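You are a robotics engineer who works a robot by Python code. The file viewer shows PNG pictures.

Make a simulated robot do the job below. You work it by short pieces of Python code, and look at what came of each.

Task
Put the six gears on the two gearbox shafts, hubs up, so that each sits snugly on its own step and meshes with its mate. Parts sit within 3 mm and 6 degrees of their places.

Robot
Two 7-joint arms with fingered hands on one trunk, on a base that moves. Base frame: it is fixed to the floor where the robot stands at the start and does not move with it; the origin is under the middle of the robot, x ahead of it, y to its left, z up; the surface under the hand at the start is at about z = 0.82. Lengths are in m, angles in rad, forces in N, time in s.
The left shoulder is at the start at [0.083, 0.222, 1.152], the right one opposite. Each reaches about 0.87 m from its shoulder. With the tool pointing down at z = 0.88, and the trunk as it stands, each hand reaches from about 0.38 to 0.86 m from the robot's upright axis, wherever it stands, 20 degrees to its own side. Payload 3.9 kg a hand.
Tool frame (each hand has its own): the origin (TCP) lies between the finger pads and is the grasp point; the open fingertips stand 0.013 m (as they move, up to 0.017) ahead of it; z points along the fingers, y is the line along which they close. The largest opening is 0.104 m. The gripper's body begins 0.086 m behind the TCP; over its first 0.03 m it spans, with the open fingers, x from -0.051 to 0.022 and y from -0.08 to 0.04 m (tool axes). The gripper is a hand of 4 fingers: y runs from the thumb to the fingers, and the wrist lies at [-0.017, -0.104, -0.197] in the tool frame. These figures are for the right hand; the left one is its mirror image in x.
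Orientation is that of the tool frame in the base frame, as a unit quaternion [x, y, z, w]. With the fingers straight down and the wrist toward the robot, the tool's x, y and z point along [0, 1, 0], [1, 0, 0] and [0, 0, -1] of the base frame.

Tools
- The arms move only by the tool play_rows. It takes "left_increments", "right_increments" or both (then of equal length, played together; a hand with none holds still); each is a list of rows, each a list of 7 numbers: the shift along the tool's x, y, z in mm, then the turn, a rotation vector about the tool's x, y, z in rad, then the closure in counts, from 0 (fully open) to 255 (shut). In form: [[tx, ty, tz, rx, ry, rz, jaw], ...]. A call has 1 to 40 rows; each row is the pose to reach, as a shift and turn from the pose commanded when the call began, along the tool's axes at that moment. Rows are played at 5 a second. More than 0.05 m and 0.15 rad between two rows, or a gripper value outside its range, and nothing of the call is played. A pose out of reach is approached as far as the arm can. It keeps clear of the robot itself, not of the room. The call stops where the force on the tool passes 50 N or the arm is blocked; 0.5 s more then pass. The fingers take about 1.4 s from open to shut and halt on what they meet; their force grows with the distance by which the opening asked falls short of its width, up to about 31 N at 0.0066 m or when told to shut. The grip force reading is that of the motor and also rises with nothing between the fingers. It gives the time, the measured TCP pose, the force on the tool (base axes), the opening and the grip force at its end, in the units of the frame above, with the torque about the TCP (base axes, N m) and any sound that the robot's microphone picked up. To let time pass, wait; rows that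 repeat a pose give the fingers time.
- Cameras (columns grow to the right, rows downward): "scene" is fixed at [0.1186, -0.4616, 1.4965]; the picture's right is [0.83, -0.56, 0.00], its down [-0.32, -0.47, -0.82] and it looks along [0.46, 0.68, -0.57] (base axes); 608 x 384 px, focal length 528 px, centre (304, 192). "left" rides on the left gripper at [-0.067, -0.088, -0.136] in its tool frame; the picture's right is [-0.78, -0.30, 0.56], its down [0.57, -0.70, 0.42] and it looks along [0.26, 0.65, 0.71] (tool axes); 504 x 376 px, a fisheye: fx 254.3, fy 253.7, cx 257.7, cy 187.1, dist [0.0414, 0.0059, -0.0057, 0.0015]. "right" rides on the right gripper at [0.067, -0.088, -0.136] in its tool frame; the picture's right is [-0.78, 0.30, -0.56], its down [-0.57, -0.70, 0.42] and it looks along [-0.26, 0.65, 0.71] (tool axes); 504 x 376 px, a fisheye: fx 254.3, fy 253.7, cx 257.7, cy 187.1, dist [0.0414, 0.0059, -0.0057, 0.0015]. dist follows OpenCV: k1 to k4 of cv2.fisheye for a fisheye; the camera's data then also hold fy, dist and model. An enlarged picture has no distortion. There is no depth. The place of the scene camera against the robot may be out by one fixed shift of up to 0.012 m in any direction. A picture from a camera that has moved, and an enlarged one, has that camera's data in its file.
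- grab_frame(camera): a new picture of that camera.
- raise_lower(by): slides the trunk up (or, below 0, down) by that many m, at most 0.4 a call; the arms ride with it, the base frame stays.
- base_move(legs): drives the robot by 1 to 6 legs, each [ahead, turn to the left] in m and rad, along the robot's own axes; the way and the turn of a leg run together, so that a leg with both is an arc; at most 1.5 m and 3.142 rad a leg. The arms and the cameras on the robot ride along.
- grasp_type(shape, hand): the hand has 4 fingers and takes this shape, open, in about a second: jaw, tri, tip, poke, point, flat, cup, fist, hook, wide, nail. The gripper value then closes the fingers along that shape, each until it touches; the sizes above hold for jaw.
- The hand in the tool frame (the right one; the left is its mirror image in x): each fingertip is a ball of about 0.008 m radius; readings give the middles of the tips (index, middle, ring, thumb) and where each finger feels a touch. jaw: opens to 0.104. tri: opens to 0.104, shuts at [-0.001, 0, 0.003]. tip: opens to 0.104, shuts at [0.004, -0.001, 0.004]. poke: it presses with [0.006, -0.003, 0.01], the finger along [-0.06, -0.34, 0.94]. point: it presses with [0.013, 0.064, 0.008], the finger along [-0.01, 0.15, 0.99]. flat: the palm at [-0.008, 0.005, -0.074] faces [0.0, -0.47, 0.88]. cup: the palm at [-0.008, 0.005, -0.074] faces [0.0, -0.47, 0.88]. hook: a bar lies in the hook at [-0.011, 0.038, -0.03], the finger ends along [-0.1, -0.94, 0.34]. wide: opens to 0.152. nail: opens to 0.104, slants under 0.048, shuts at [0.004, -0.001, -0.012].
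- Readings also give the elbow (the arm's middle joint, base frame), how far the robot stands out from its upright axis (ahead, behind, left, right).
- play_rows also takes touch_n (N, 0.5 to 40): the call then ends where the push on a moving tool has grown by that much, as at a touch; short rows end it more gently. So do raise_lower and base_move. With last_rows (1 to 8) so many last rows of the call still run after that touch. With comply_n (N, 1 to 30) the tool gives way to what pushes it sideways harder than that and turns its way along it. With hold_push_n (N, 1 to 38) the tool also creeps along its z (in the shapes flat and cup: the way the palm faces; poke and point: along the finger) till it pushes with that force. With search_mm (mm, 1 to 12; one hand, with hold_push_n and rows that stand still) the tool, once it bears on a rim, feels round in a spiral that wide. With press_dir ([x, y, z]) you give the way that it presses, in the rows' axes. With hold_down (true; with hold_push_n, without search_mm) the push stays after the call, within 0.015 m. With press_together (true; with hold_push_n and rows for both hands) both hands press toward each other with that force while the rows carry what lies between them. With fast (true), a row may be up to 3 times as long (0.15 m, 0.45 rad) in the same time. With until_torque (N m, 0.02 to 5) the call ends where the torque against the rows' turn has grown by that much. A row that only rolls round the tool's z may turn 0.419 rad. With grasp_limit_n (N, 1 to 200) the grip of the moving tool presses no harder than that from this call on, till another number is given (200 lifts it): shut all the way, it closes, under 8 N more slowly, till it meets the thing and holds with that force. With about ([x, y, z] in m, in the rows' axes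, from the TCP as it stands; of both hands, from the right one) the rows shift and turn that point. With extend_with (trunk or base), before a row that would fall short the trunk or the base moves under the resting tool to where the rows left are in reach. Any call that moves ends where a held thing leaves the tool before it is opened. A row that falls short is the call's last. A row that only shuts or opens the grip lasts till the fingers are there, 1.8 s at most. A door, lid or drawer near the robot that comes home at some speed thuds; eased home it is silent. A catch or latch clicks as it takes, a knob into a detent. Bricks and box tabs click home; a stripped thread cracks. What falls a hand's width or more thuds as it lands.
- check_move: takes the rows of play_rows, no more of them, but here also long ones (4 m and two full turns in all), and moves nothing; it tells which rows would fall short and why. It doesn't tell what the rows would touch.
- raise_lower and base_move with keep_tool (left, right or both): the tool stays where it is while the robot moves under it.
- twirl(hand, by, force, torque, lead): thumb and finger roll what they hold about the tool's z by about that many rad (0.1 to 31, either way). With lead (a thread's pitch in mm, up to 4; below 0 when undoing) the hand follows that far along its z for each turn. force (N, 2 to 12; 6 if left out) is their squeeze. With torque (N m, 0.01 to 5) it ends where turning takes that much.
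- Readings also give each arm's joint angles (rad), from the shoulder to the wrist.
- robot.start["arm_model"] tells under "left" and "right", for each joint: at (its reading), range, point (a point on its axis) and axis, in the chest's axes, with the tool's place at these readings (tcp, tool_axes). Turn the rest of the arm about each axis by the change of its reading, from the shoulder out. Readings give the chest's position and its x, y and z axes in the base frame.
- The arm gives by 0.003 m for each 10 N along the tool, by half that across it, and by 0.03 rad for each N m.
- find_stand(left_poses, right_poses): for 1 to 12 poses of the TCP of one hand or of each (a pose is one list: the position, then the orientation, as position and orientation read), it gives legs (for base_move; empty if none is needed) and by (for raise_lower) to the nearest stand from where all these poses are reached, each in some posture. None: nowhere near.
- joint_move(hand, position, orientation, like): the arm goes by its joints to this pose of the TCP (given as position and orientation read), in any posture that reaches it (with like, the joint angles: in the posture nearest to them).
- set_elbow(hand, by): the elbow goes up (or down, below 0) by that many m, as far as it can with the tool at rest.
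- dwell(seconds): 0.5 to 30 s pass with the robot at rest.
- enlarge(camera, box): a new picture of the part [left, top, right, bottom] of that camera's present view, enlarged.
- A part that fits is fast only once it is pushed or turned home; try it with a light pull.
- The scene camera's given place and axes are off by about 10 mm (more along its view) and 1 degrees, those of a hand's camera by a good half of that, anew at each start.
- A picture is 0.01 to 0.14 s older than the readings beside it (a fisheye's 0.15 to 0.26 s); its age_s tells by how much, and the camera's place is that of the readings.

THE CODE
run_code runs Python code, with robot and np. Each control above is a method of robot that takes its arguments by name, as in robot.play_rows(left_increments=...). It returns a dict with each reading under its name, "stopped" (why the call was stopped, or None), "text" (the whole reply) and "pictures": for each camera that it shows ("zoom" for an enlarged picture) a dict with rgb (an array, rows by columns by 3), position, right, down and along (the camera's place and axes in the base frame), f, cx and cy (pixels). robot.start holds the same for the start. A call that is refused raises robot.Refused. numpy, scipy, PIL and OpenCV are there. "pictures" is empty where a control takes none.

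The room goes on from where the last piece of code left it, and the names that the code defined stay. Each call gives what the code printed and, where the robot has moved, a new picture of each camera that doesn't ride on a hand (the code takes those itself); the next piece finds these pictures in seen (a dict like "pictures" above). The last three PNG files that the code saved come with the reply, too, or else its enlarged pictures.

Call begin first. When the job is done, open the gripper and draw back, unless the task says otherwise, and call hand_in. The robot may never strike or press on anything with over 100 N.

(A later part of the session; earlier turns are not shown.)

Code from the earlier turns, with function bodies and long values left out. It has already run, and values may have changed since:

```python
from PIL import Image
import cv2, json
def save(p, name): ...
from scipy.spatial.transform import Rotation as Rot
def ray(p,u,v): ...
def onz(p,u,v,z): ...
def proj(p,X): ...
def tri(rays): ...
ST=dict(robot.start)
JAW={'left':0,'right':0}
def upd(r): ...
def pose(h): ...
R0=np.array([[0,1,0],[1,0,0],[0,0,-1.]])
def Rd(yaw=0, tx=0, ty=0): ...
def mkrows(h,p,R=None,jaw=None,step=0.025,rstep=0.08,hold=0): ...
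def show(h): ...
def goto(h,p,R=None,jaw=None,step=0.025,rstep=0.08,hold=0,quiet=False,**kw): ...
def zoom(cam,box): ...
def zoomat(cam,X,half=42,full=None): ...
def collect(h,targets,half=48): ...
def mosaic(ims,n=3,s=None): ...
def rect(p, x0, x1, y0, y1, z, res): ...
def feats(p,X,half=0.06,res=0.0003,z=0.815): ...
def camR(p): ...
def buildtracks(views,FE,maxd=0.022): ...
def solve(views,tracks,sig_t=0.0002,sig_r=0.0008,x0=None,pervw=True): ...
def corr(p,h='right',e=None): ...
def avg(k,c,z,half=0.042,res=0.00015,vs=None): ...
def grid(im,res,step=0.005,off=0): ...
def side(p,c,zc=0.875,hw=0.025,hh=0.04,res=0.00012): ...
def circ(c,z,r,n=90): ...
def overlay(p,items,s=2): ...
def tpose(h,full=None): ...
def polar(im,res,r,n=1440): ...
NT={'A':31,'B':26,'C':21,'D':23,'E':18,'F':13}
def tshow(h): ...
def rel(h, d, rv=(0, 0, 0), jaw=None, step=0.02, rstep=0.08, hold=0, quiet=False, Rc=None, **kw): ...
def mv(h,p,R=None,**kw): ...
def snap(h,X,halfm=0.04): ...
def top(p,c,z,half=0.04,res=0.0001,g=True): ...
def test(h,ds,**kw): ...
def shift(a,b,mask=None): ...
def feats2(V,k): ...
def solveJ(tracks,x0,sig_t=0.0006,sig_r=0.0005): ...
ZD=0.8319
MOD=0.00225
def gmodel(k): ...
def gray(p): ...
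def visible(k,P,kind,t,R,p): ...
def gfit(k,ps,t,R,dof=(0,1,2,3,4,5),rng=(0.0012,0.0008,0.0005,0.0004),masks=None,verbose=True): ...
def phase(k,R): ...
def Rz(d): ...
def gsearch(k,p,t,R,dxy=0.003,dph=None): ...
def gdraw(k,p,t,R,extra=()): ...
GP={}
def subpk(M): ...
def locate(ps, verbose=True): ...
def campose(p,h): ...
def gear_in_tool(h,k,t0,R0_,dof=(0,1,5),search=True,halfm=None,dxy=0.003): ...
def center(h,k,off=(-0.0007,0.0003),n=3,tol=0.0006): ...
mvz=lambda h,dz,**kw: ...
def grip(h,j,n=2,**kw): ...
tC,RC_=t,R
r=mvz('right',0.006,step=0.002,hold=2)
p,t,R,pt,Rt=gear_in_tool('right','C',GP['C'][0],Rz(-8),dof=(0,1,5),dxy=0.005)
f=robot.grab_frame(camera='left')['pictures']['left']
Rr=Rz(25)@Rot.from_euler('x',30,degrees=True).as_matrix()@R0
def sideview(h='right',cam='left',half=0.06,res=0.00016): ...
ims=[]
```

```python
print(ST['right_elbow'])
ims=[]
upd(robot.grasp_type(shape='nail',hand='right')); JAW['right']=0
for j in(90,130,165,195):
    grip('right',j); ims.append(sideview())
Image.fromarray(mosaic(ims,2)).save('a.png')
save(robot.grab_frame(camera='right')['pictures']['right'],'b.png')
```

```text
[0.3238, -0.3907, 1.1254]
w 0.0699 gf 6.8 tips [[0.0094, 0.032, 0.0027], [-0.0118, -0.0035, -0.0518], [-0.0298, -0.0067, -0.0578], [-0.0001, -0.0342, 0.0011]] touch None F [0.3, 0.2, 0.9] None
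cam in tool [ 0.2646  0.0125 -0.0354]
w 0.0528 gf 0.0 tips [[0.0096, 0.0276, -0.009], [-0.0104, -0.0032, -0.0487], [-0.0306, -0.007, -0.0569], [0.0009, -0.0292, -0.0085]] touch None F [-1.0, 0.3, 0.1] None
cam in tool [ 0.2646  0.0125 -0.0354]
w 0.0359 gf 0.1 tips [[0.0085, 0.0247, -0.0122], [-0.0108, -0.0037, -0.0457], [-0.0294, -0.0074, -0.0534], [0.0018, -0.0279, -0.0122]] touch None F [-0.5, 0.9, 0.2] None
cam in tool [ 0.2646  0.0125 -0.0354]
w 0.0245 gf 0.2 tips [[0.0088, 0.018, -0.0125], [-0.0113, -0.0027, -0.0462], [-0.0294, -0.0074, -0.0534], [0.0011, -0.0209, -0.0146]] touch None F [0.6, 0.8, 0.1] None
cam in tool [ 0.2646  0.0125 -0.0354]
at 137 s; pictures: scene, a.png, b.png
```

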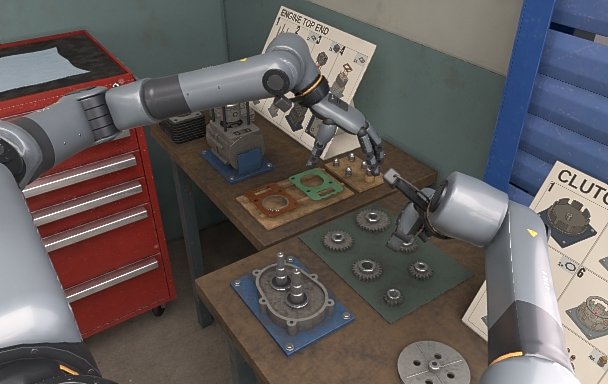

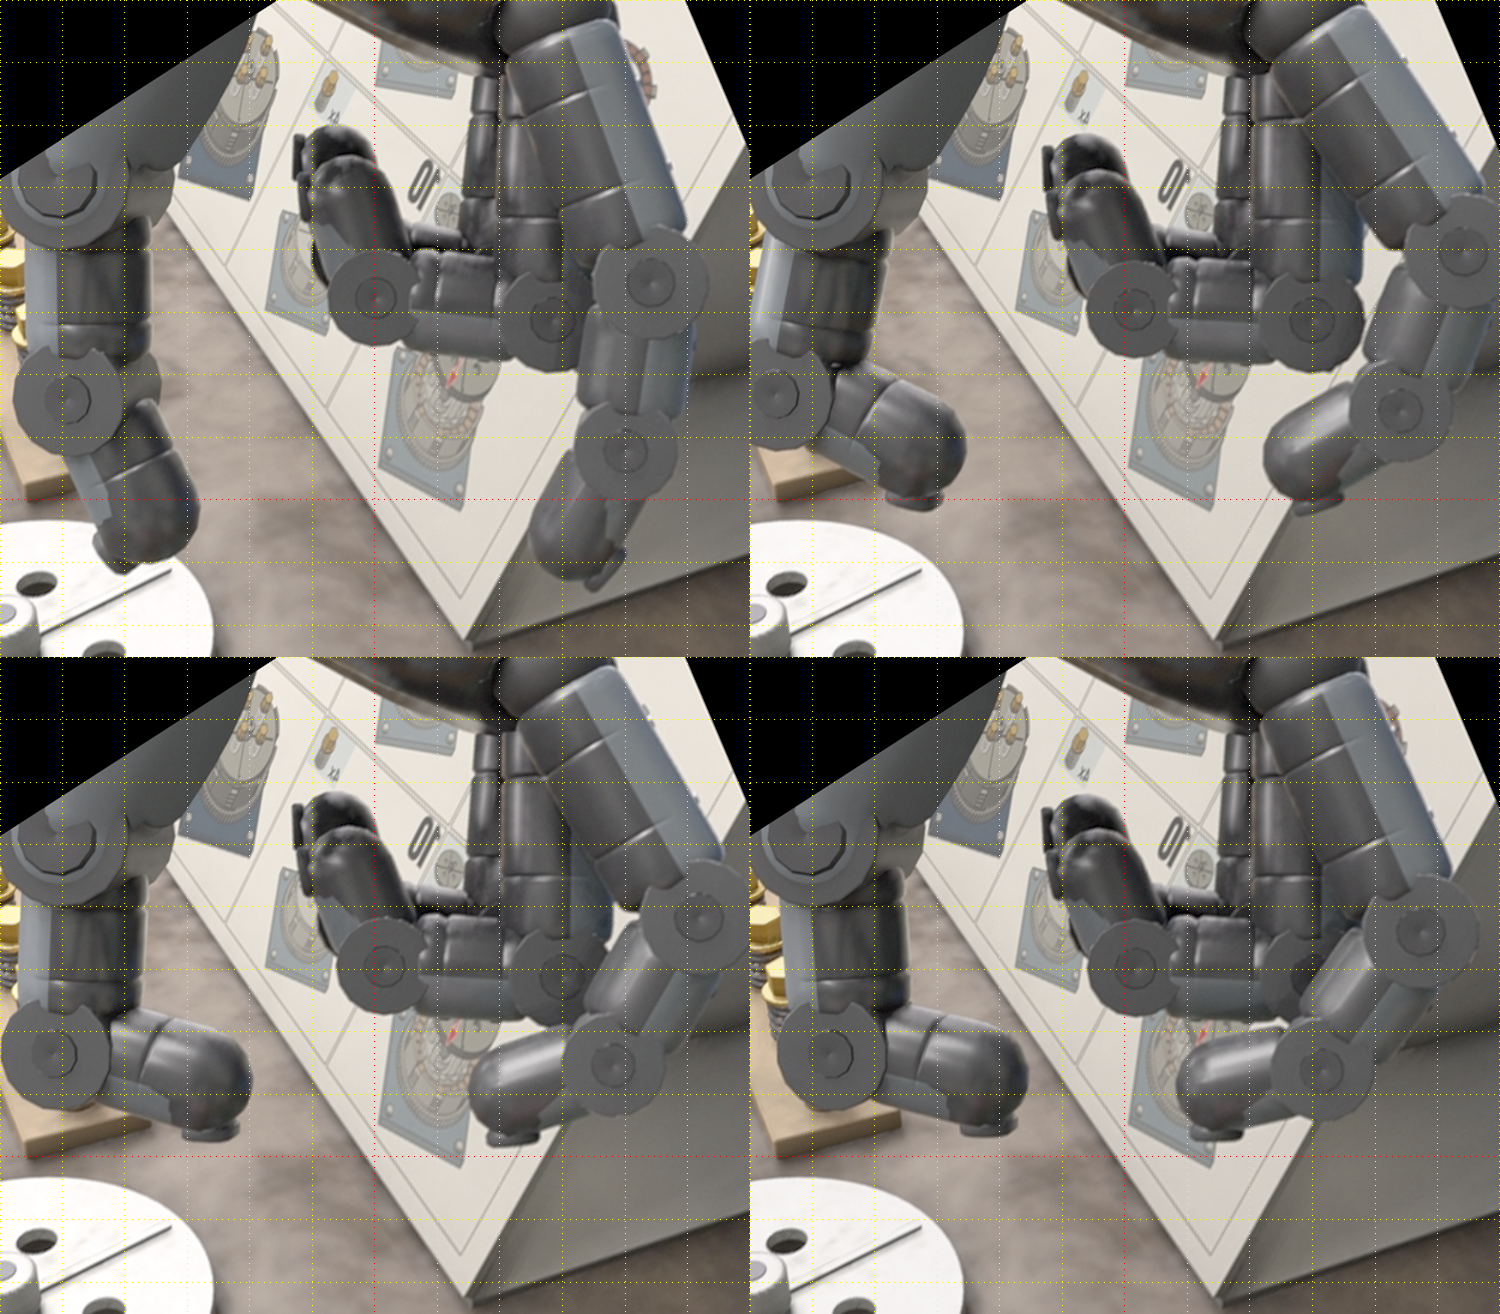

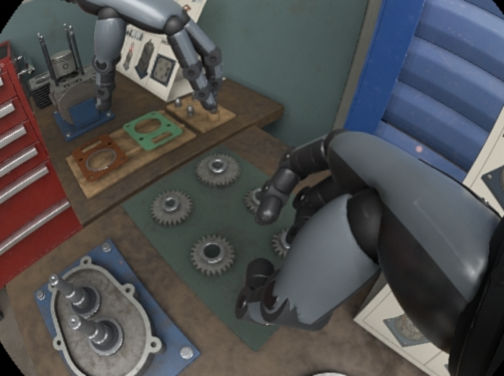

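```python
upd(robot.grasp_type(shape='tri',hand='right')); JAW['right']=0
goto('left',[0.52,0.32,1.15],Rd(0))
def Rg(yaw,pitch=0): return Rd(yaw)@Rot.from_euler('x',-pitch,degrees=True).as_matrix()
print((Rg(0,2)@[0,-0.03,0])) # thumb lower if z<0
mv('right',[0.62,0.02,0.98],Rd(20),jaw=85)
c=GP['C'][0]
mv('right',[c[0],c[1]+0.0007,0.90],Rg(20,1.5))
mv('right',[c[0],c[1]+0.0007,0.85],Rg(20,1.5),step=0.01,hold=2)
center('right','C',n=2)
mvz('right',-0.009,step=0.005,hold=1)
center('right','C',n=2)
r=mvz('right',-0.010,step=0.001,touch_n=2); print(r.get('right_touch'),r['right_fingertips'])
r=grip('right',85,n=6,hold_push_n=6); tshow('right')
p,t,R,pt,Rt=gear_in_tool('right','C',*GP['C'])
```

```text
left p [0.5205 0.321  1.1491] err rot [-0.24 -0.08  0.08] F [0.1, -0.1, -0.2] T [0.0, 0.01, 0.01] w 0.1037 gf 0.0 stop None t 140.8
[-0.03   0.    -0.001]
right true p [0.6201 0.0172 0.9798] rot [-0.05  0.22 19.94] F [0.4, -0.8, 0.7] T [-0.02, 0.04, 0.01] w 0.0682 gf 0.1 stop None t 142.9
right true p [0.7335 0.0957 0.9013] rot [ 0.32 -1.93 20.01] F [1.0, 0.8, 0.0] T [-0.01, 0.01, -0.03] w 0.0682 gf 0.1 stop None t 145.1
right true p [0.7346 0.0947 0.8501] rot [ 0.38 -1.31 20.12] F [0.4, 0.4, -0.3] T [0.02, -0.01, 0.02] w 0.0682 gf 0.0 stop None t 146.7
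C t [0.7342 0.0937 0.832 ] tilt [0. 0.] phase -7.88 inl 165 / 220 / 291
  in tool mm [-0.92 -1.17 18.06] tcp [0.7346 0.0947 0.8501]
C t [0.7357 0.094  0.832 ] tilt [0. 0.] phase -7.84 inl 165 / 223 / 291
  in tool mm [-0.78 -0.45 17.92] tcp [0.7355 0.0947 0.8499]
right true p [0.7335 0.0956 0.8394] rot [ 0.39 -1.25 20.26] F [0.3, 0.8, -0.2] T [-0.02, 0.01, -0.01] w 0.0682 gf 0.2 stop None t 148.1
C t [0.7306 0.0966 0.832 ] tilt [0. 0.] phase -6.38 inl 65 / 93 / 291
  in tool mm [ 1.91 -2.49  7.42] tcp [0.7335 0.0956 0.8394]
C t [0.7345 0.0942 0.832 ] tilt [0. 0.] phase -7.84 inl 117 / 148 / 291
  in tool mm [-2.92  1.86  7.72] tcp [0.7316 0.0962 0.8396]
right true p [0.7335 0.0956 0.8363] rot [ 0.31 -1.36 20.25] F [1.0, -0.2, -0.4] T [0.0, 0.0, -0.01] w 0.068 gf 0.1 stop stopped in row 7 (right hand): the force on the tool changed by as much as was asked; the commanded pose now lies on the row's line, as far along as the tool got t 151.5
[None, None, None, [0.0032, -0.049, 0.0119]] [[0.0112, 0.0418, 0.0039], [-0.0112, 0.0418, 0.0041], [-0.0294, -0.0074, -0.0534], [-0.0002, -0.0446, 0.0028]]
w 0.0681 gf 0.0 tips [[0.0112, 0.0418, 0.0039], [-0.0112, 0.0418, 0.0041], [-0.0294, -0.0074, -0.0534], [-0.0002, -0.0446, 0.0028]] touch [None, None, None, [0.0045, -0.0494, 0.0119]] F [0.8, 0.9, 5.7] None
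right true p [0.7343 0.0954 0.8357] rot [ 0.38 -1.04 20.03] F [0.8, 0.9, 5.7] T [-0.01, 0.18, -0.03] w 0.0681 gf 0.0 stop None t 152.9
C t [0.7359 0.094  0.832 ] tilt [0. 0.] phase -7.99 inl 128 / 170 / 291
  in tool mm [-1.9   1.01  3.73] tcp [0.7343 0.0954 0.8357]
at 153 s; pictures: scene, 574_zoom.png, 578_zoom.png, 587_zoom.png
```

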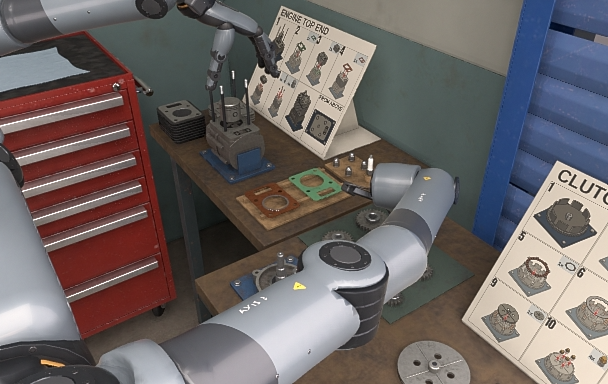

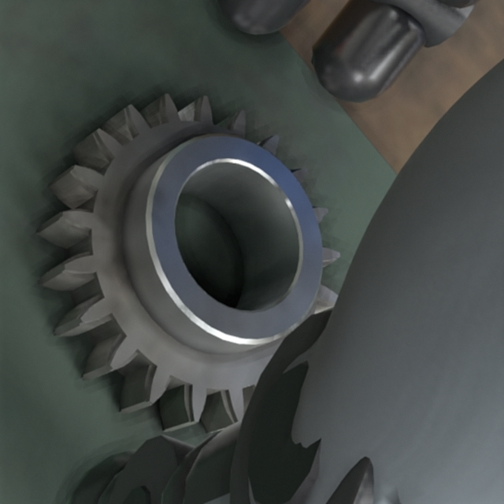

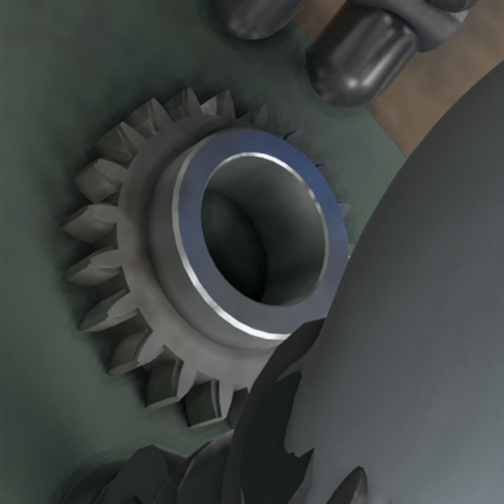

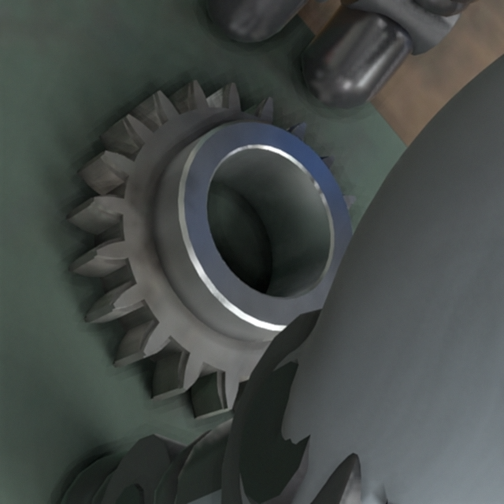

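```python
def gear_in_tool(h,k,t0,R0_,dof=(0,1,5),search=True,halfm=None,dxy=0.003):
    p=snap(h,np.array(t0)+[0,0,0.003],halfm or max(0.03,MOD*NT[k]/2+0.012)); pt,Rt=campose(p,h)
    t0=np.array(t0,float); c=[(t0,R0_)]
    if search:
        c.append(gsearch(k,p,t0,R0_,dxy)); c.append(gsearch(k,p,t0,R0_,dxy,dph=[0]))
        for d in([1,0],[-1,0],[0,1],[0,-1]): c.append(gsearch(k,p,t0+np.r_[d,0]*dxy*0.7,R0_,0.0008))
    res=[]
    for t,R in c:
        try: res.append(gfit(k,p,t,R,dof=dof,verbose=False))
        except Exception as ex: pass
    t,R,inl=max(res,key=lambda a:a[2])
    t,R,inl=gfit(k,p,t,R,dof=dof,rng=(0.0005,0.0004))
    print('  in tool mm',(Rt.T@(t-pt)*1000).round(2),'axis in tool deg',np.degrees((Rt.T@R[:,2])[:2]).round(2),'tcp',pt)
    return p,t,R,pt,Rt
ALL=(0,1,2,3,4,5)
r=grip('right',255,n=10,grasp_limit_n=8,hold_push_n=5); tshow('right')
p,t,R,pt,Rt=gear_in_tool('right','C',*GP['C'],dof=ALL); im1=gdraw('C',p,t,R)
r=mvz('right',0.008,step=0.004,hold=2); print(ST['right_fingertips'],r.get('right_touch'))
p,t,R,pt,Rt=gear_in_tool('right','C',t+[0,0,0.005],R,dof=ALL); Image.fromarray(np.hstack([im1,gdraw('C',p,t,R)])[:,:2000]).save('a.png')
```

```text
w 0.0414 gf 8.0 tips [[0.0089, 0.0248, 0.004], [-0.011, 0.0276, 0.0029], [-0.0299, -0.0053, -0.0649], [0.0002, -0.0345, 0.0033]] touch [[0.0068, 0.0204, 0.0048], [-0.0076, 0.0222, 0.0048], None, [0.0, -0.0318, 0.0058]] F [-1.8, 0.3, 5.3] None
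right true p [0.7321 0.0964 0.8361] rot [ 0.38 -1.28 20.23] F [-1.8, 0.3, 5.3] T [-0.04, 0.15, -0.03] w 0.0414 gf 8.0 stop None t 157.2
C t [0.7318 0.0934 0.8317] tilt [-3.56  1.36] phase 0.46 inl 51 / 69 / 291
  in tool mm [-2.77 -1.47  4.33] axis in tool deg [ 2.66 -1.56] tcp [0.7321 0.0964 0.8361]
right true p [0.7333 0.0941 0.8418] rot [ 0.36 -1.48 20.11] F [1.8, -0.2, 3.3] T [-0.03, 0.06, 0.03] w 0.0349 gf 7.3 stop None t 158.4
[[0.0091, 0.0202, 0.0029], [-0.0111, 0.0251, 0.0036], [-0.0292, -0.003, -0.0646], [-0.0004, -0.0265, 0.0019]] [[0.0092, 0.0214, 0.0112], [-0.0102, 0.0226, 0.0123], None, [-0.0001, -0.0268, 0.0087]]
C t [0.7343 0.0914 0.833 ] tilt [4.68 1.85] phase -2.15 inl 95 / 112 / 291
  in tool mm [-2.94 -0.25  8.78] axis in tool deg [0.22 6.54] tcp [0.7333 0.0941 0.8418]
at 158 s; pictures: scene, a.png
```

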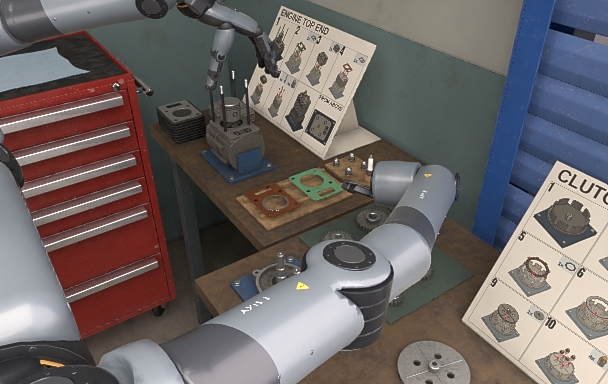

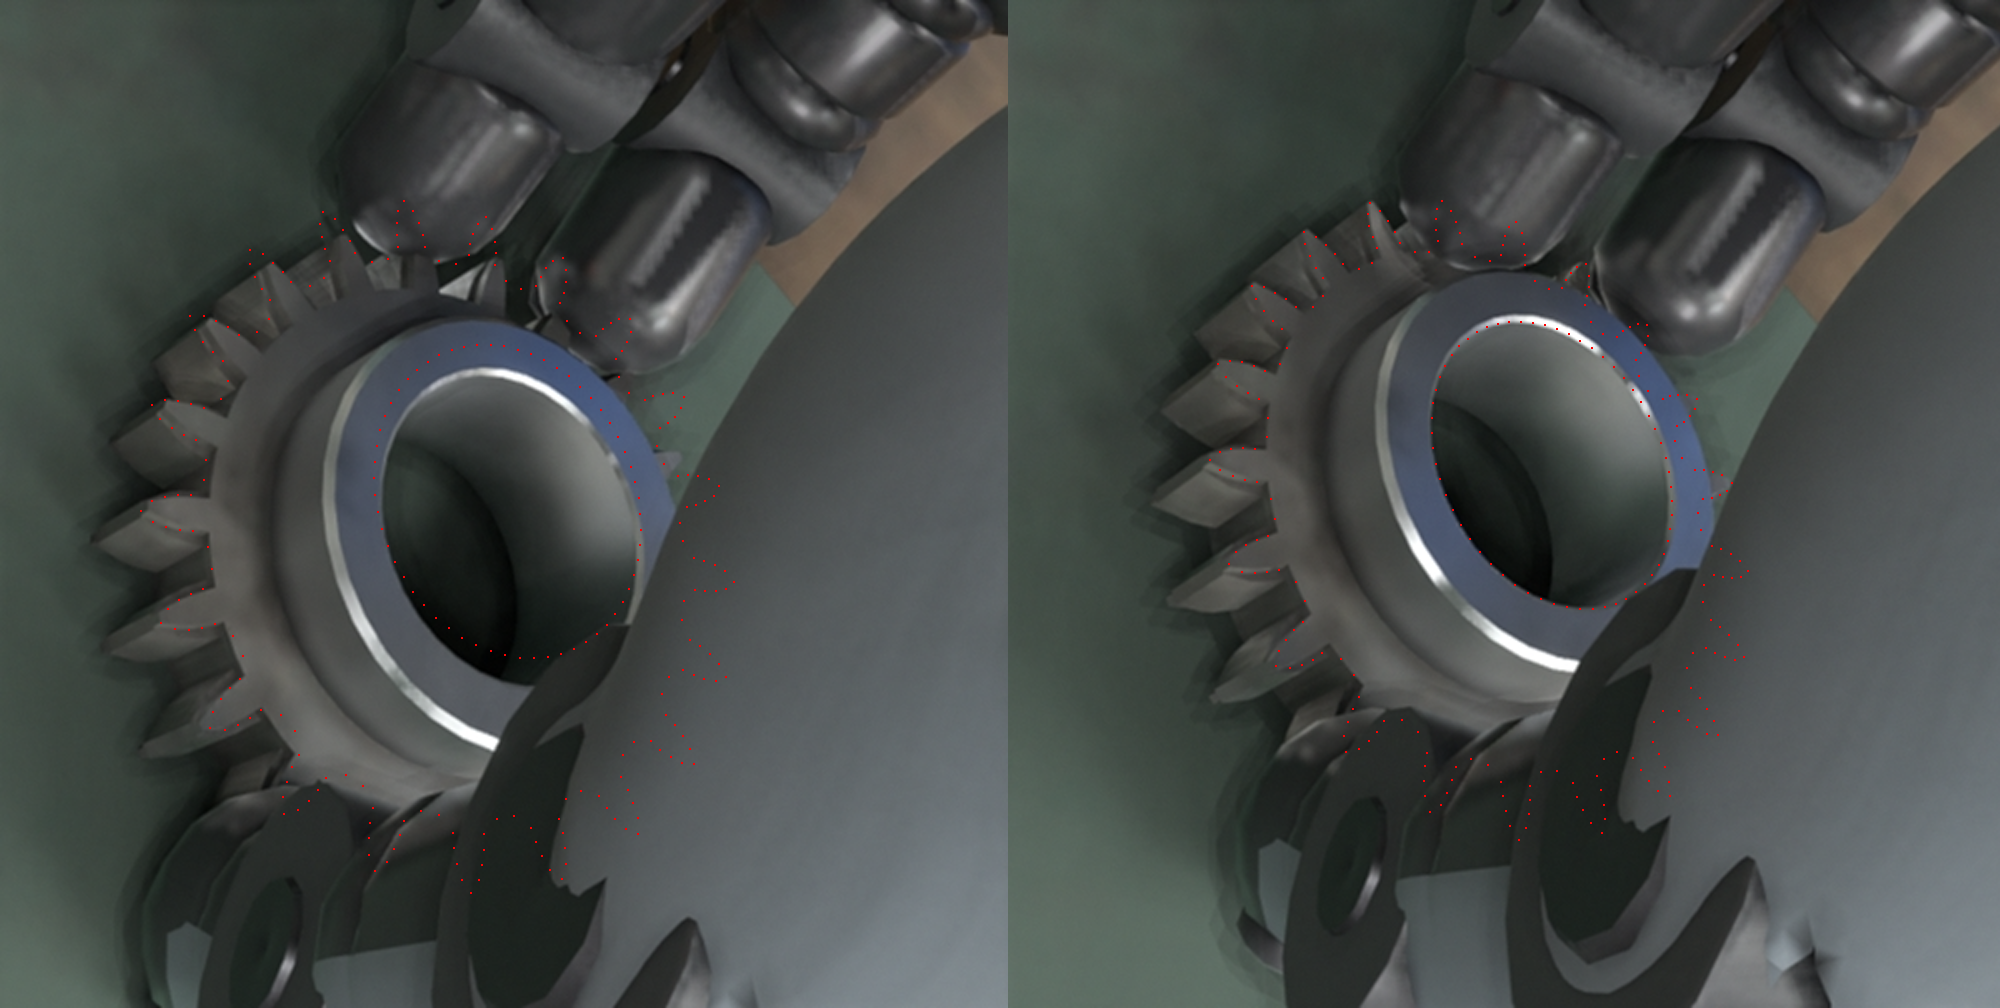

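```python
grip('right',70,n=3)
mvz('right',0.02,step=0.005,hold=2)
p,t,R,pt,Rt=gear_in_tool('right','C',[0.7343,0.0914,ZD],Rz(-2),dof=(0,1,5),dxy=0.005); GP['C']=(t,R)
mv('right',[0.70,0.06,0.93],Rd(15))
goto('right',[0.61,0.0,0.97],Rr)
goto('left',[0.65,0.19,0.99],Rd(-40))
ims=[]
upd(robot.grasp_type(shape='wide',hand='right')); JAW['right']=0
for j in(120,150,175,200):
    grip('right',j); ims.append(sideview())
Image.fromarray(mosaic(ims,2)).save('a.png')
```

```text
w 0.0726 gf 0.1 tips [[0.0106, 0.046, 0.0043], [-0.0115, 0.0454, 0.0045], [-0.0308, -0.007, -0.0541], [-0.0002, -0.0461, 0.0021]] touch None F [0.1, 0.7, 0.3] None
right true p [0.7341 0.0941 0.8624] rot [ 0.21 -1.36 20.11] F [-0.6, -0.5, -0.3] T [-0.02, 0.0, -0.01] w 0.0726 gf 0.1 stop None t 161.0
C t [0.7345 0.0904 0.8319] tilt [0. 0.] phase -2.48 inl 219 / 233 / 291
  in tool mm [-3.6  -1.68 30.47] axis in tool deg [-0.03  1.37] tcp [0.7341 0.0941 0.8624]
right true p [0.699  0.0608 0.929 ] rot [-0.02  0.   15.34] F [0.5, 0.6, 0.3] T [0.0, 0.0, -0.04] w 0.0726 gf 0.1 stop None t 162.5
right p [ 0.6099 -0.0021  0.9693] err rot [29.72  6.27 23.86] F [0.7, 0.5, -0.4] T [0.01, 0.01, 0.01] w 0.0726 gf 0.0 stop None t 164.4
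left p [0.6512 0.1881 0.989 ] err rot [ -0.17   0.17 -39.69] F [-0.3, 0.1, -0.2] T [-0.04, -0.01, 0.0] w 0.1037 gf 0.0 stop None t 166.9
w 0.081 gf 0.0 tips [[0.0107, 0.0475, 0.004], [-0.0112, 0.0487, 0.0042], [-0.0342, 0.0486, 0.0006], [0.0, -0.0491, 0.0031]] touch None F [1.1, 0.4, 0.0] None
cam in tool [ 0.2654  0.013  -0.0355]
w 0.0631 gf 0.1 tips [[0.01, 0.039, 0.0044], [-0.0102, 0.0389, 0.0033], [-0.0322, 0.0395, 0.0004], [0.0, -0.0403, 0.0038]] touch None F [-0.2, 0.6, 0.1] None
cam in tool [ 0.2653  0.0129 -0.0355]
w 0.0469 gf 0.0 tips [[0.0099, 0.0314, 0.004], [-0.0114, 0.0315, 0.0044], [-0.0317, 0.033, 0.0002], [0.0002, -0.0317, 0.0032]] touch None F [-0.6, 0.7, -0.5] None
cam in tool [ 0.2653  0.0129 -0.0355]
w 0.0316 gf 0.1 tips [[0.0089, 0.0242, 0.0039], [-0.0107, 0.0235, 0.0034], [-0.0319, 0.0253, -0.0005], [0.0006, -0.0242, 0.0038]] touch None F [0.2, 0.3, 0.4] None
cam in tool [ 0.2654  0.013  -0.0355]
at 174 s; pictures: scene, a.png
```

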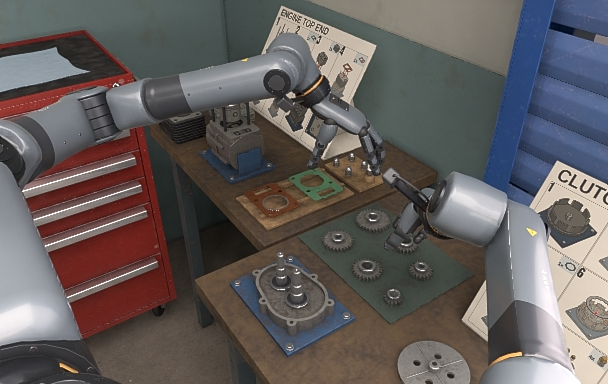

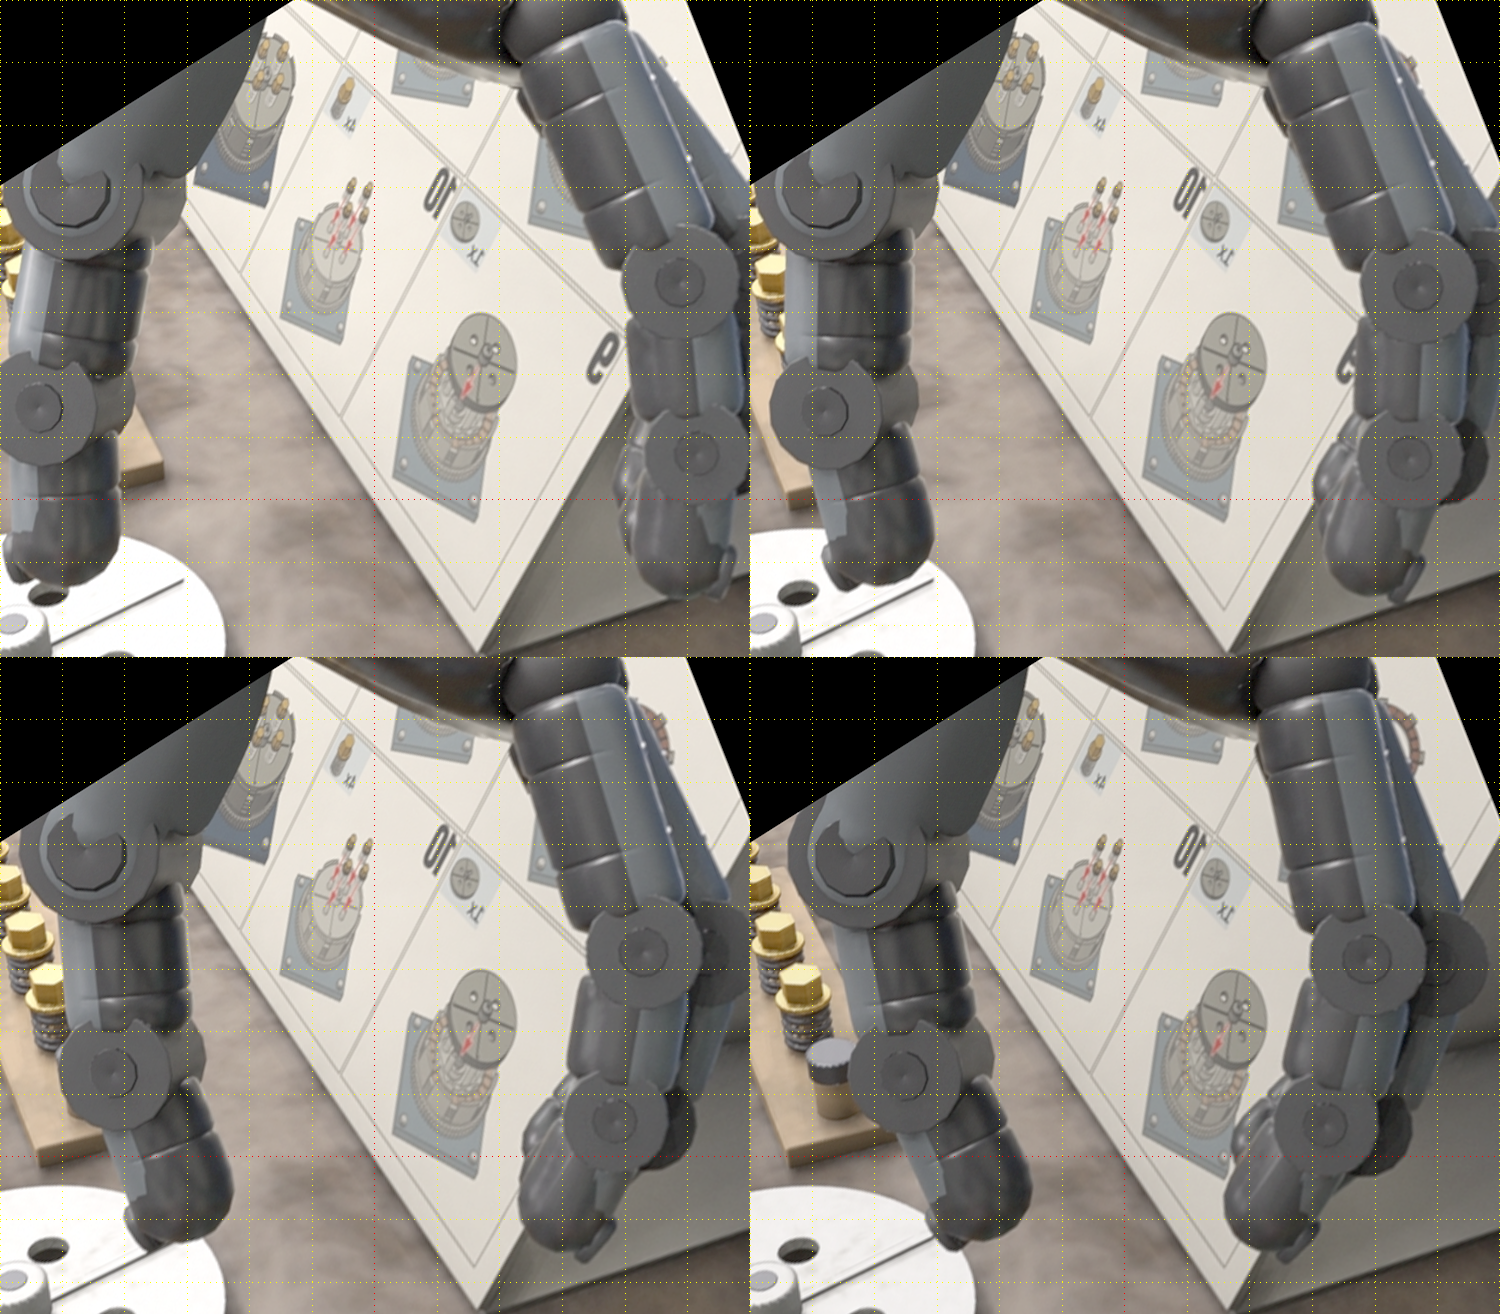

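```python
upd(robot.grasp_type(shape='tri',hand='right')); JAW['right']=0
goto('left',[0.52,0.32,1.15],Rd(0))
def jfor(w): return int(np.clip(255*(1-w/0.104),0,255))
def approach(h,k,yaw,pitch,w,zt=0.836,off=(-0.0007,0.0003),push=0):
    c=GP[k][0]; R=Rg(yaw,pitch); p0,_=tpose(h)
    if np.linalg.norm(p0[:2]-c[:2])>0.015:
        mv(h,[c[0],c[1],0.90],R,jaw=jfor(w),quiet=True)
    mv(h,[c[0],c[1],zt+0.016],R,jaw=jfor(w),step=0.01,hold=2,quiet=True)
    center(h,k,off=off,n=2,tol=0.0008)
    rel(h,[0,0,-0.010],step=0.005,hold=1,quiet=True)
    r=rel(h,[0,0,-0.012],step=0.001,touch_n=2); print(r.get(h+'_touch'),r[h+'_fingertips'])
def lifttest(h,k,dz=0.008,step=0.002):
    p,t,R,pt,Rt=gear_in_tool(h,k,*GP[k],dof=(0,1,5),dxy=0.005); GP[k]=(t,R)
    r=rel(h,[0,0,dz],step=step,hold=3); print(ST[h+'_fingertips'],r.get(h+'_touch'))
    p2,t2,R2,pt,Rt=gear_in_tool(h,k,t+[0,0,dz*0.6],R,dof=ALL,dxy=0.004)
    return np.hstack([gdraw(k,p,t,R),gdraw(k,p2,t2,R2)])[:,:2000]
mv('right',[0.60,0.03,0.95],Rd(20),jaw=80)
approach('right','D',20,0.7,0.072)
r=grip('right',jfor(0.072),n=6,hold_push_n=10); tshow('right')
r=grip('right',255,n=12,grasp_limit_n=4,hold_push_n=3); tshow('right')
Image.fromarray(lifttest('right','D')).save('a.png')
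```

```text
left p [0.5192 0.3217 1.1503] err rot [ 0.   -0.16 -0.32] F [0.1, 0.6, -0.2] T [0.0, 0.0, 0.0] w 0.1037 gf 0.0 stop None t 177.6
right true p [0.6008 0.0309 0.9506] rot [ 0.16 -0.09 20.18] F [0.3, 0.3, -0.1] T [0.0, -0.02, 0.0] w 0.0711 gf 0.0 stop None t 179.6
D t [0.6252 0.0775 0.8319] tilt [0.28 0.09] phase -3.95 inl 207 / 257 / 313
  in tool mm [ 1.16 -0.62 19.32] axis in tool deg [-0.01  0.97] tcp [0.6259 0.0766 0.8513]
D t [0.6245 0.0787 0.8319] tilt [0.28 0.1 ] phase -4.26 inl 198 / 242 / 313
  in tool mm [-0.65 -0.6  18.97] axis in tool deg [-0.1   0.99] tcp [0.6246 0.0795 0.8509]
right true p [0.6228 0.0798 0.8358] rot [ 0.09 -0.58 19.72] F [0.0, 0.0, 2.0] T [0.02, -0.04, -0.01] w 0.0716 gf 0.0 stop stopped in row 9 (right hand): the force on the tool changed by as much as was asked; the commanded pose now lies on the row's line, as far along as the tool got t 186.4
[None, [-0.011, 0.0441, 0.0133], None, None] [[0.0112, 0.044, 0.0038], [-0.0108, 0.0447, 0.0041], [-0.0302, -0.0081, -0.0547], [0.0004, -0.0451, 0.0031]]
w 0.0713 gf 0.1 tips [[0.0112, 0.044, 0.0038], [-0.0108, 0.0447, 0.0041], [-0.0302, -0.0081, -0.0547], [0.0004, -0.0451, 0.0031]] touch [None, [-0.0109, 0.0426, 0.0135], None, [-0.0003, -0.0498, 0.0106]] F [1.0, 0.2, 9.5] None
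right true p [0.6245 0.079  0.8357] rot [ 0.01 -0.75 19.72] F [1.0, 0.2, 9.5] T [-0.11, 0.22, -0.08] w 0.0713 gf 0.1 stop None t 187.8
w 0.0491 gf 3.8 tips [[0.0098, 0.0312, 0.0043], [-0.011, 0.0309, 0.004], [-0.03, -0.0067, -0.0608], [0.0003, -0.0357, 0.0033]] touch [[0.0091, 0.0254, 0.0051], [-0.0113, 0.0244, 0.0058], None, [0.001, -0.0354, 0.0079]] F [-1.1, -0.5, 1.9] None
right true p [0.6238 0.0789 0.8358] rot [ 0.14 -0.36 19.87] F [-1.1, -0.5, 1.9] T [-0.03, 0.12, 0.02] w 0.0491 gf 3.8 stop None t 190.4
D t [0.6228 0.0771 0.8319] tilt [0.28 0.11] phase -3.3 inl 149 / 176 / 313
  in tool mm [-1.41 -1.58  3.85] axis in tool deg [0.09 0.67] tcp [0.6238 0.0789 0.8358]
right true p [0.6249 0.0783 0.8434] rot [ 0.07 -0.7  19.67] F [1.4, -0.6, 1.1] T [-0.01, -0.06, -0.01] w 0.0378 gf 2.7 stop None t 192.2
[[0.009, 0.0266, 0.0042], [-0.0114, 0.027, 0.003], [-0.03, -0.0067, -0.0608], [0.0007, -0.027, 0.0035]] [None, [-0.0105, 0.0253, 0.0123], None, [-0.004, -0.0285, 0.0118]]
D t [0.6244 0.0756 0.8315] tilt [ 0.18 -0.17] phase -2.23 inl 169 / 186 / 313
  in tool mm [-2.37 -1.51 11.8 ] axis in tool deg [-0.27  0.81] tcp [0.6249 0.0783 0.8434]
at 192 s; pictures: scene, a.png
```

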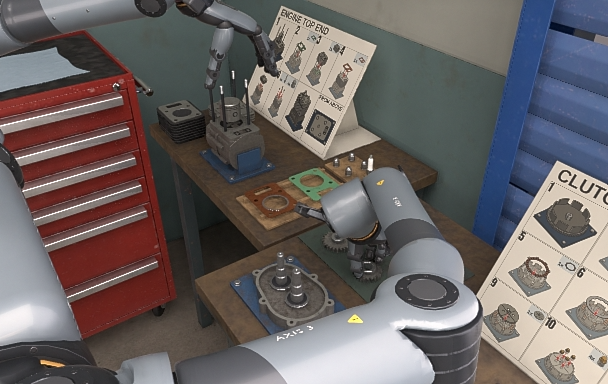

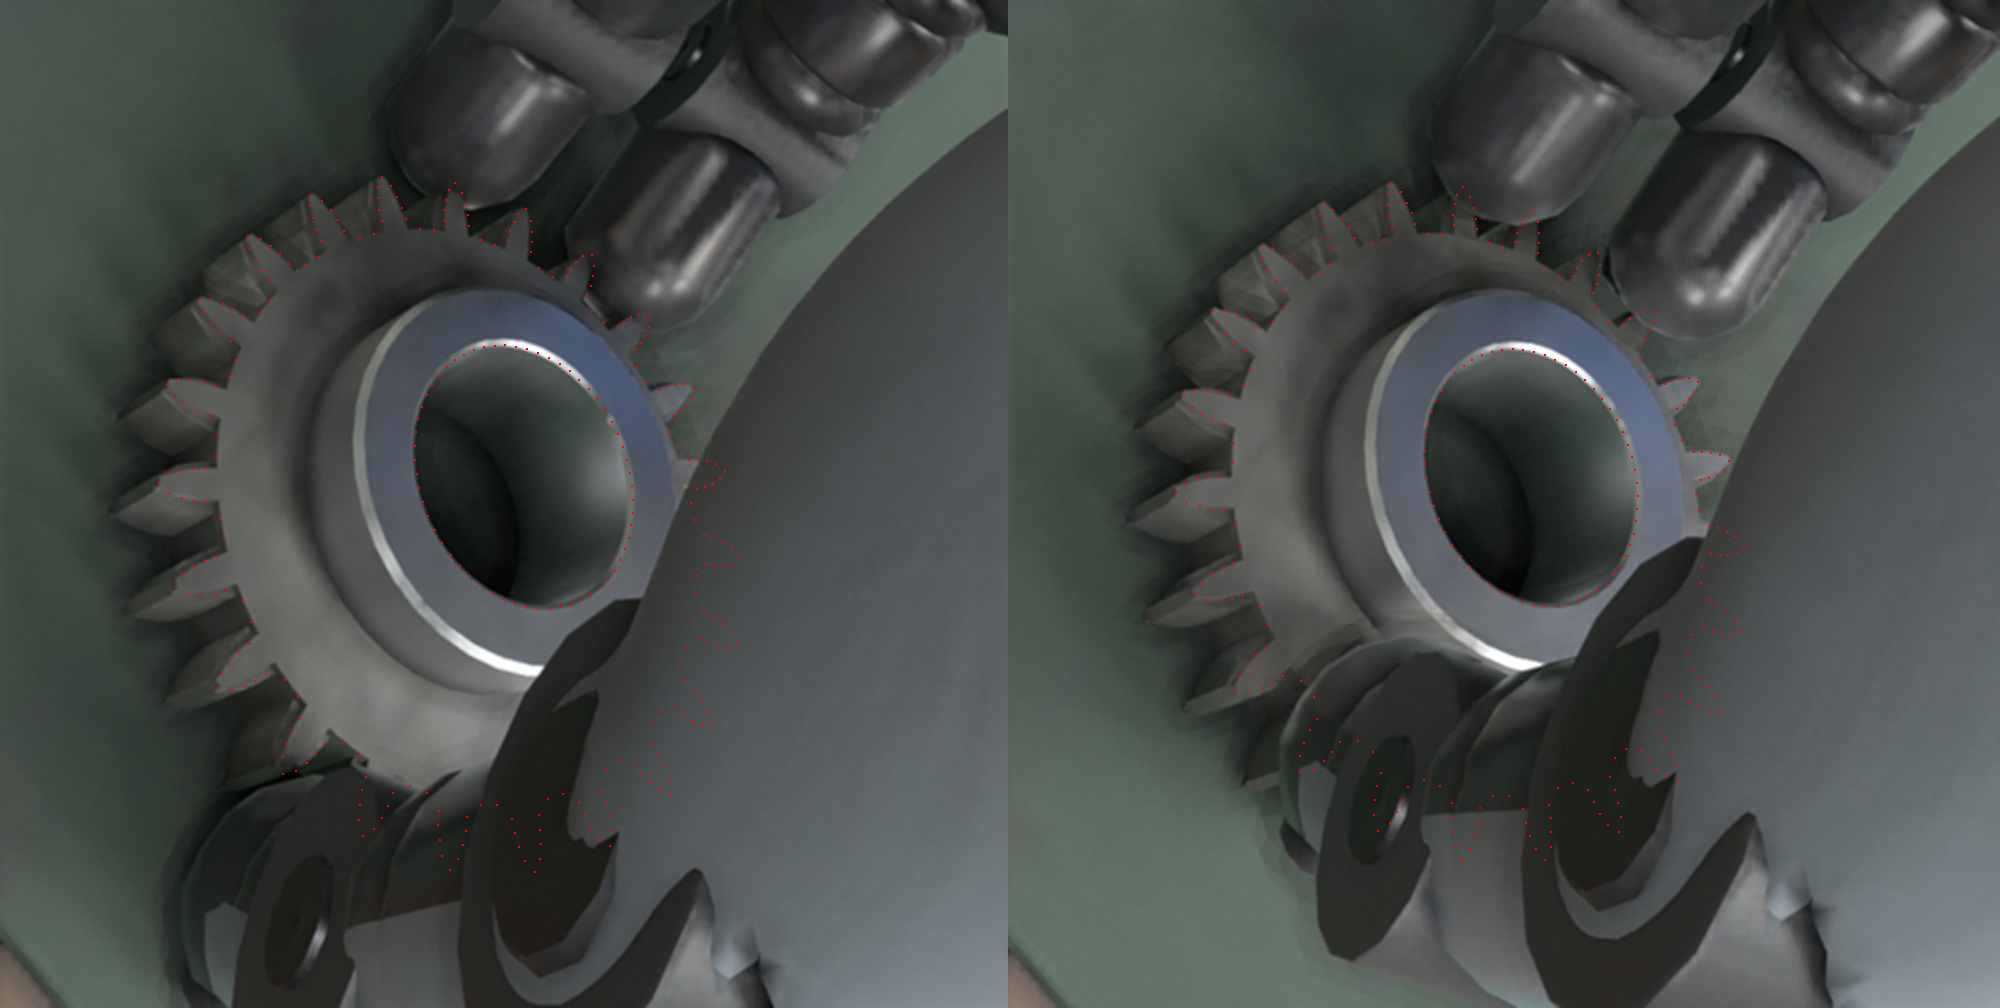

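```python
def release_up(h,k,j,dz=0.016):
    grip(h,j,n=3); rel(h,[0,0,dz],step=0.005,hold=2,quiet=True)
    p,t,R,pt,Rt=gear_in_tool(h,k,[*GP[k][0][:2],ZD],Rz(phase(k,GP[k][1])),dof=(0,1,5),dxy=0.005); GP[k]=(t,R)
release_up('right','D',75,0.008)
approach('right','D',20,0.7,0.072)
r=grip('right',jfor(0.072),n=4,hold_push_n=4); tshow('right')
r=grip('right',255,n=10,grasp_limit_n=20,hold_push_n=4); tshow('right')
r=grip('right',255,n=10,hold_push_n=10); tshow('right')
Image.fromarray(lifttest('right','D')).save('a.png')
```

```text
w 0.0739 gf 0.0 tips [[0.0109, 0.0443, 0.0042], [-0.0107, 0.0439, 0.0036], [-0.0301, -0.0066, -0.0541], [0.0, -0.0462, 0.0034]] touch None F [0.1, 1.0, 0.2] None
D t [0.623  0.077  0.8319] tilt [0. 0.] phase -2.03 inl 170 / 237 / 313
  in tool mm [-2.14 -2.26 17.7 ] axis in tool deg [-0.04  0.63] tcp [0.6242 0.0797 0.8496]
D t [0.6218 0.0751 0.8319] tilt [0. 0.] phase -2.23 inl 163 / 233 / 313
  in tool mm [-0.35 -0.47 19.68] axis in tool deg [0.04 0.53] tcp [0.622  0.0755 0.8516]
right true p [0.6225 0.0769 0.836 ] rot [ 0.1  -0.69 20.18] F [0.7, 0.2, 1.0] T [0.01, 0.0, 0.04] w 0.0723 gf 0.0 stop stopped in row 11 (right hand): the force on the tool changed by as much as was asked; the commanded pose now lies on the row's line, as far along as the tool got t 198.7
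[None, [-0.0098, 0.0439, 0.0132], None, None] [[0.0106, 0.0431, 0.0038], [-0.0107, 0.0439, 0.0036], [-0.0301, -0.0066, -0.0541], [0.0003, -0.0449, 0.0034]]
w 0.0723 gf 0.1 tips [[0.0106, 0.0431, 0.0038], [-0.0107, 0.0439, 0.0036], [-0.0301, -0.0066, -0.0541], [0.0003, -0.0449, 0.0034]] touch [None, [-0.011, 0.044, 0.013], None, [-0.0021, -0.0508, 0.0104]] F [-1.2, -0.3, 3.6] None
right true p [0.6225 0.0769 0.8356] rot [ 0.12 -0.71 20.15] F [-1.2, -0.3, 3.6] T [-0.04, -0.01, -0.07] w 0.0723 gf 0.1 stop None t 199.7
w 0.0464 gf 20.3 tips [[0.0105, 0.03, 0.0045], [-0.0118, 0.0315, 0.0038], [-0.0302, -0.0076, -0.057], [0.0005, -0.0318, 0.0032]] touch [[0.0092, 0.0249, 0.0045], [-0.0117, 0.0256, 0.0038], None, [-0.0013, -0.0282, 0.0038]] F [-1.7, -0.7, 2.7] None
right true p [0.6207 0.0781 0.8361] rot [ 0.13 -0.44 20.27] F [-1.7, -0.7, 2.7] T [-0.04, 0.09, -0.03] w 0.0464 gf 20.3 stop None t 202.2
w 0.0438 gf 20.1 tips [[0.009, 0.0296, 0.0031], [-0.0112, 0.0294, 0.0036], [-0.03, -0.0036, -0.0654], [-0.0012, -0.032, 0.0029]] touch [[0.0079, 0.0246, 0.0041], [-0.0113, 0.026, 0.0047], None, [-0.0013, -0.029, 0.0056]] F [-4.3, -1.1, 10.3] None
right true p [0.621  0.0787 0.8359] rot [ 0.17 -0.48 20.26] F [-4.3, -1.1, 10.3] T [-0.1, 0.22, -0.04] w 0.0438 gf 20.1 stop None t 204.3
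D t [0.6212 0.0752 0.8319] tilt [0. 0.] phase -0.76 inl 126 / 160 / 313
  in tool mm [-3.3  -0.99  3.96] axis in tool deg [0.09 0.5 ] tcp [0.621  0.0787 0.8359]
right true p [0.6227 0.0776 0.8412] rot [ 0.24 -0.71 20.33] F [-1.3, 0.2, 5.6] T [0.02, 0.03, -0.01] w 0.0354 gf 20.2 stop None t 205.8
[[0.0084, 0.0232, 0.0031], [-0.0105, 0.0285, 0.004], [-0.03, -0.0036, -0.0654], [-0.0016, -0.0264, 0.0017]] [[0.008, 0.024, 0.0107], [-0.0075, 0.0262, 0.0119], None, [-0.0046, -0.0284, 0.0116]]
D t [0.6234 0.0738 0.8306] tilt [ 0.21 -0.34] phase -0.73 inl 135 / 156 / 313
  in tool mm [-3.76 -0.84 10.57] axis in tool deg [-0.28  0.81] tcp [0.6227 0.0776 0.8412]
at 206 s; pictures: scene, a.png
```

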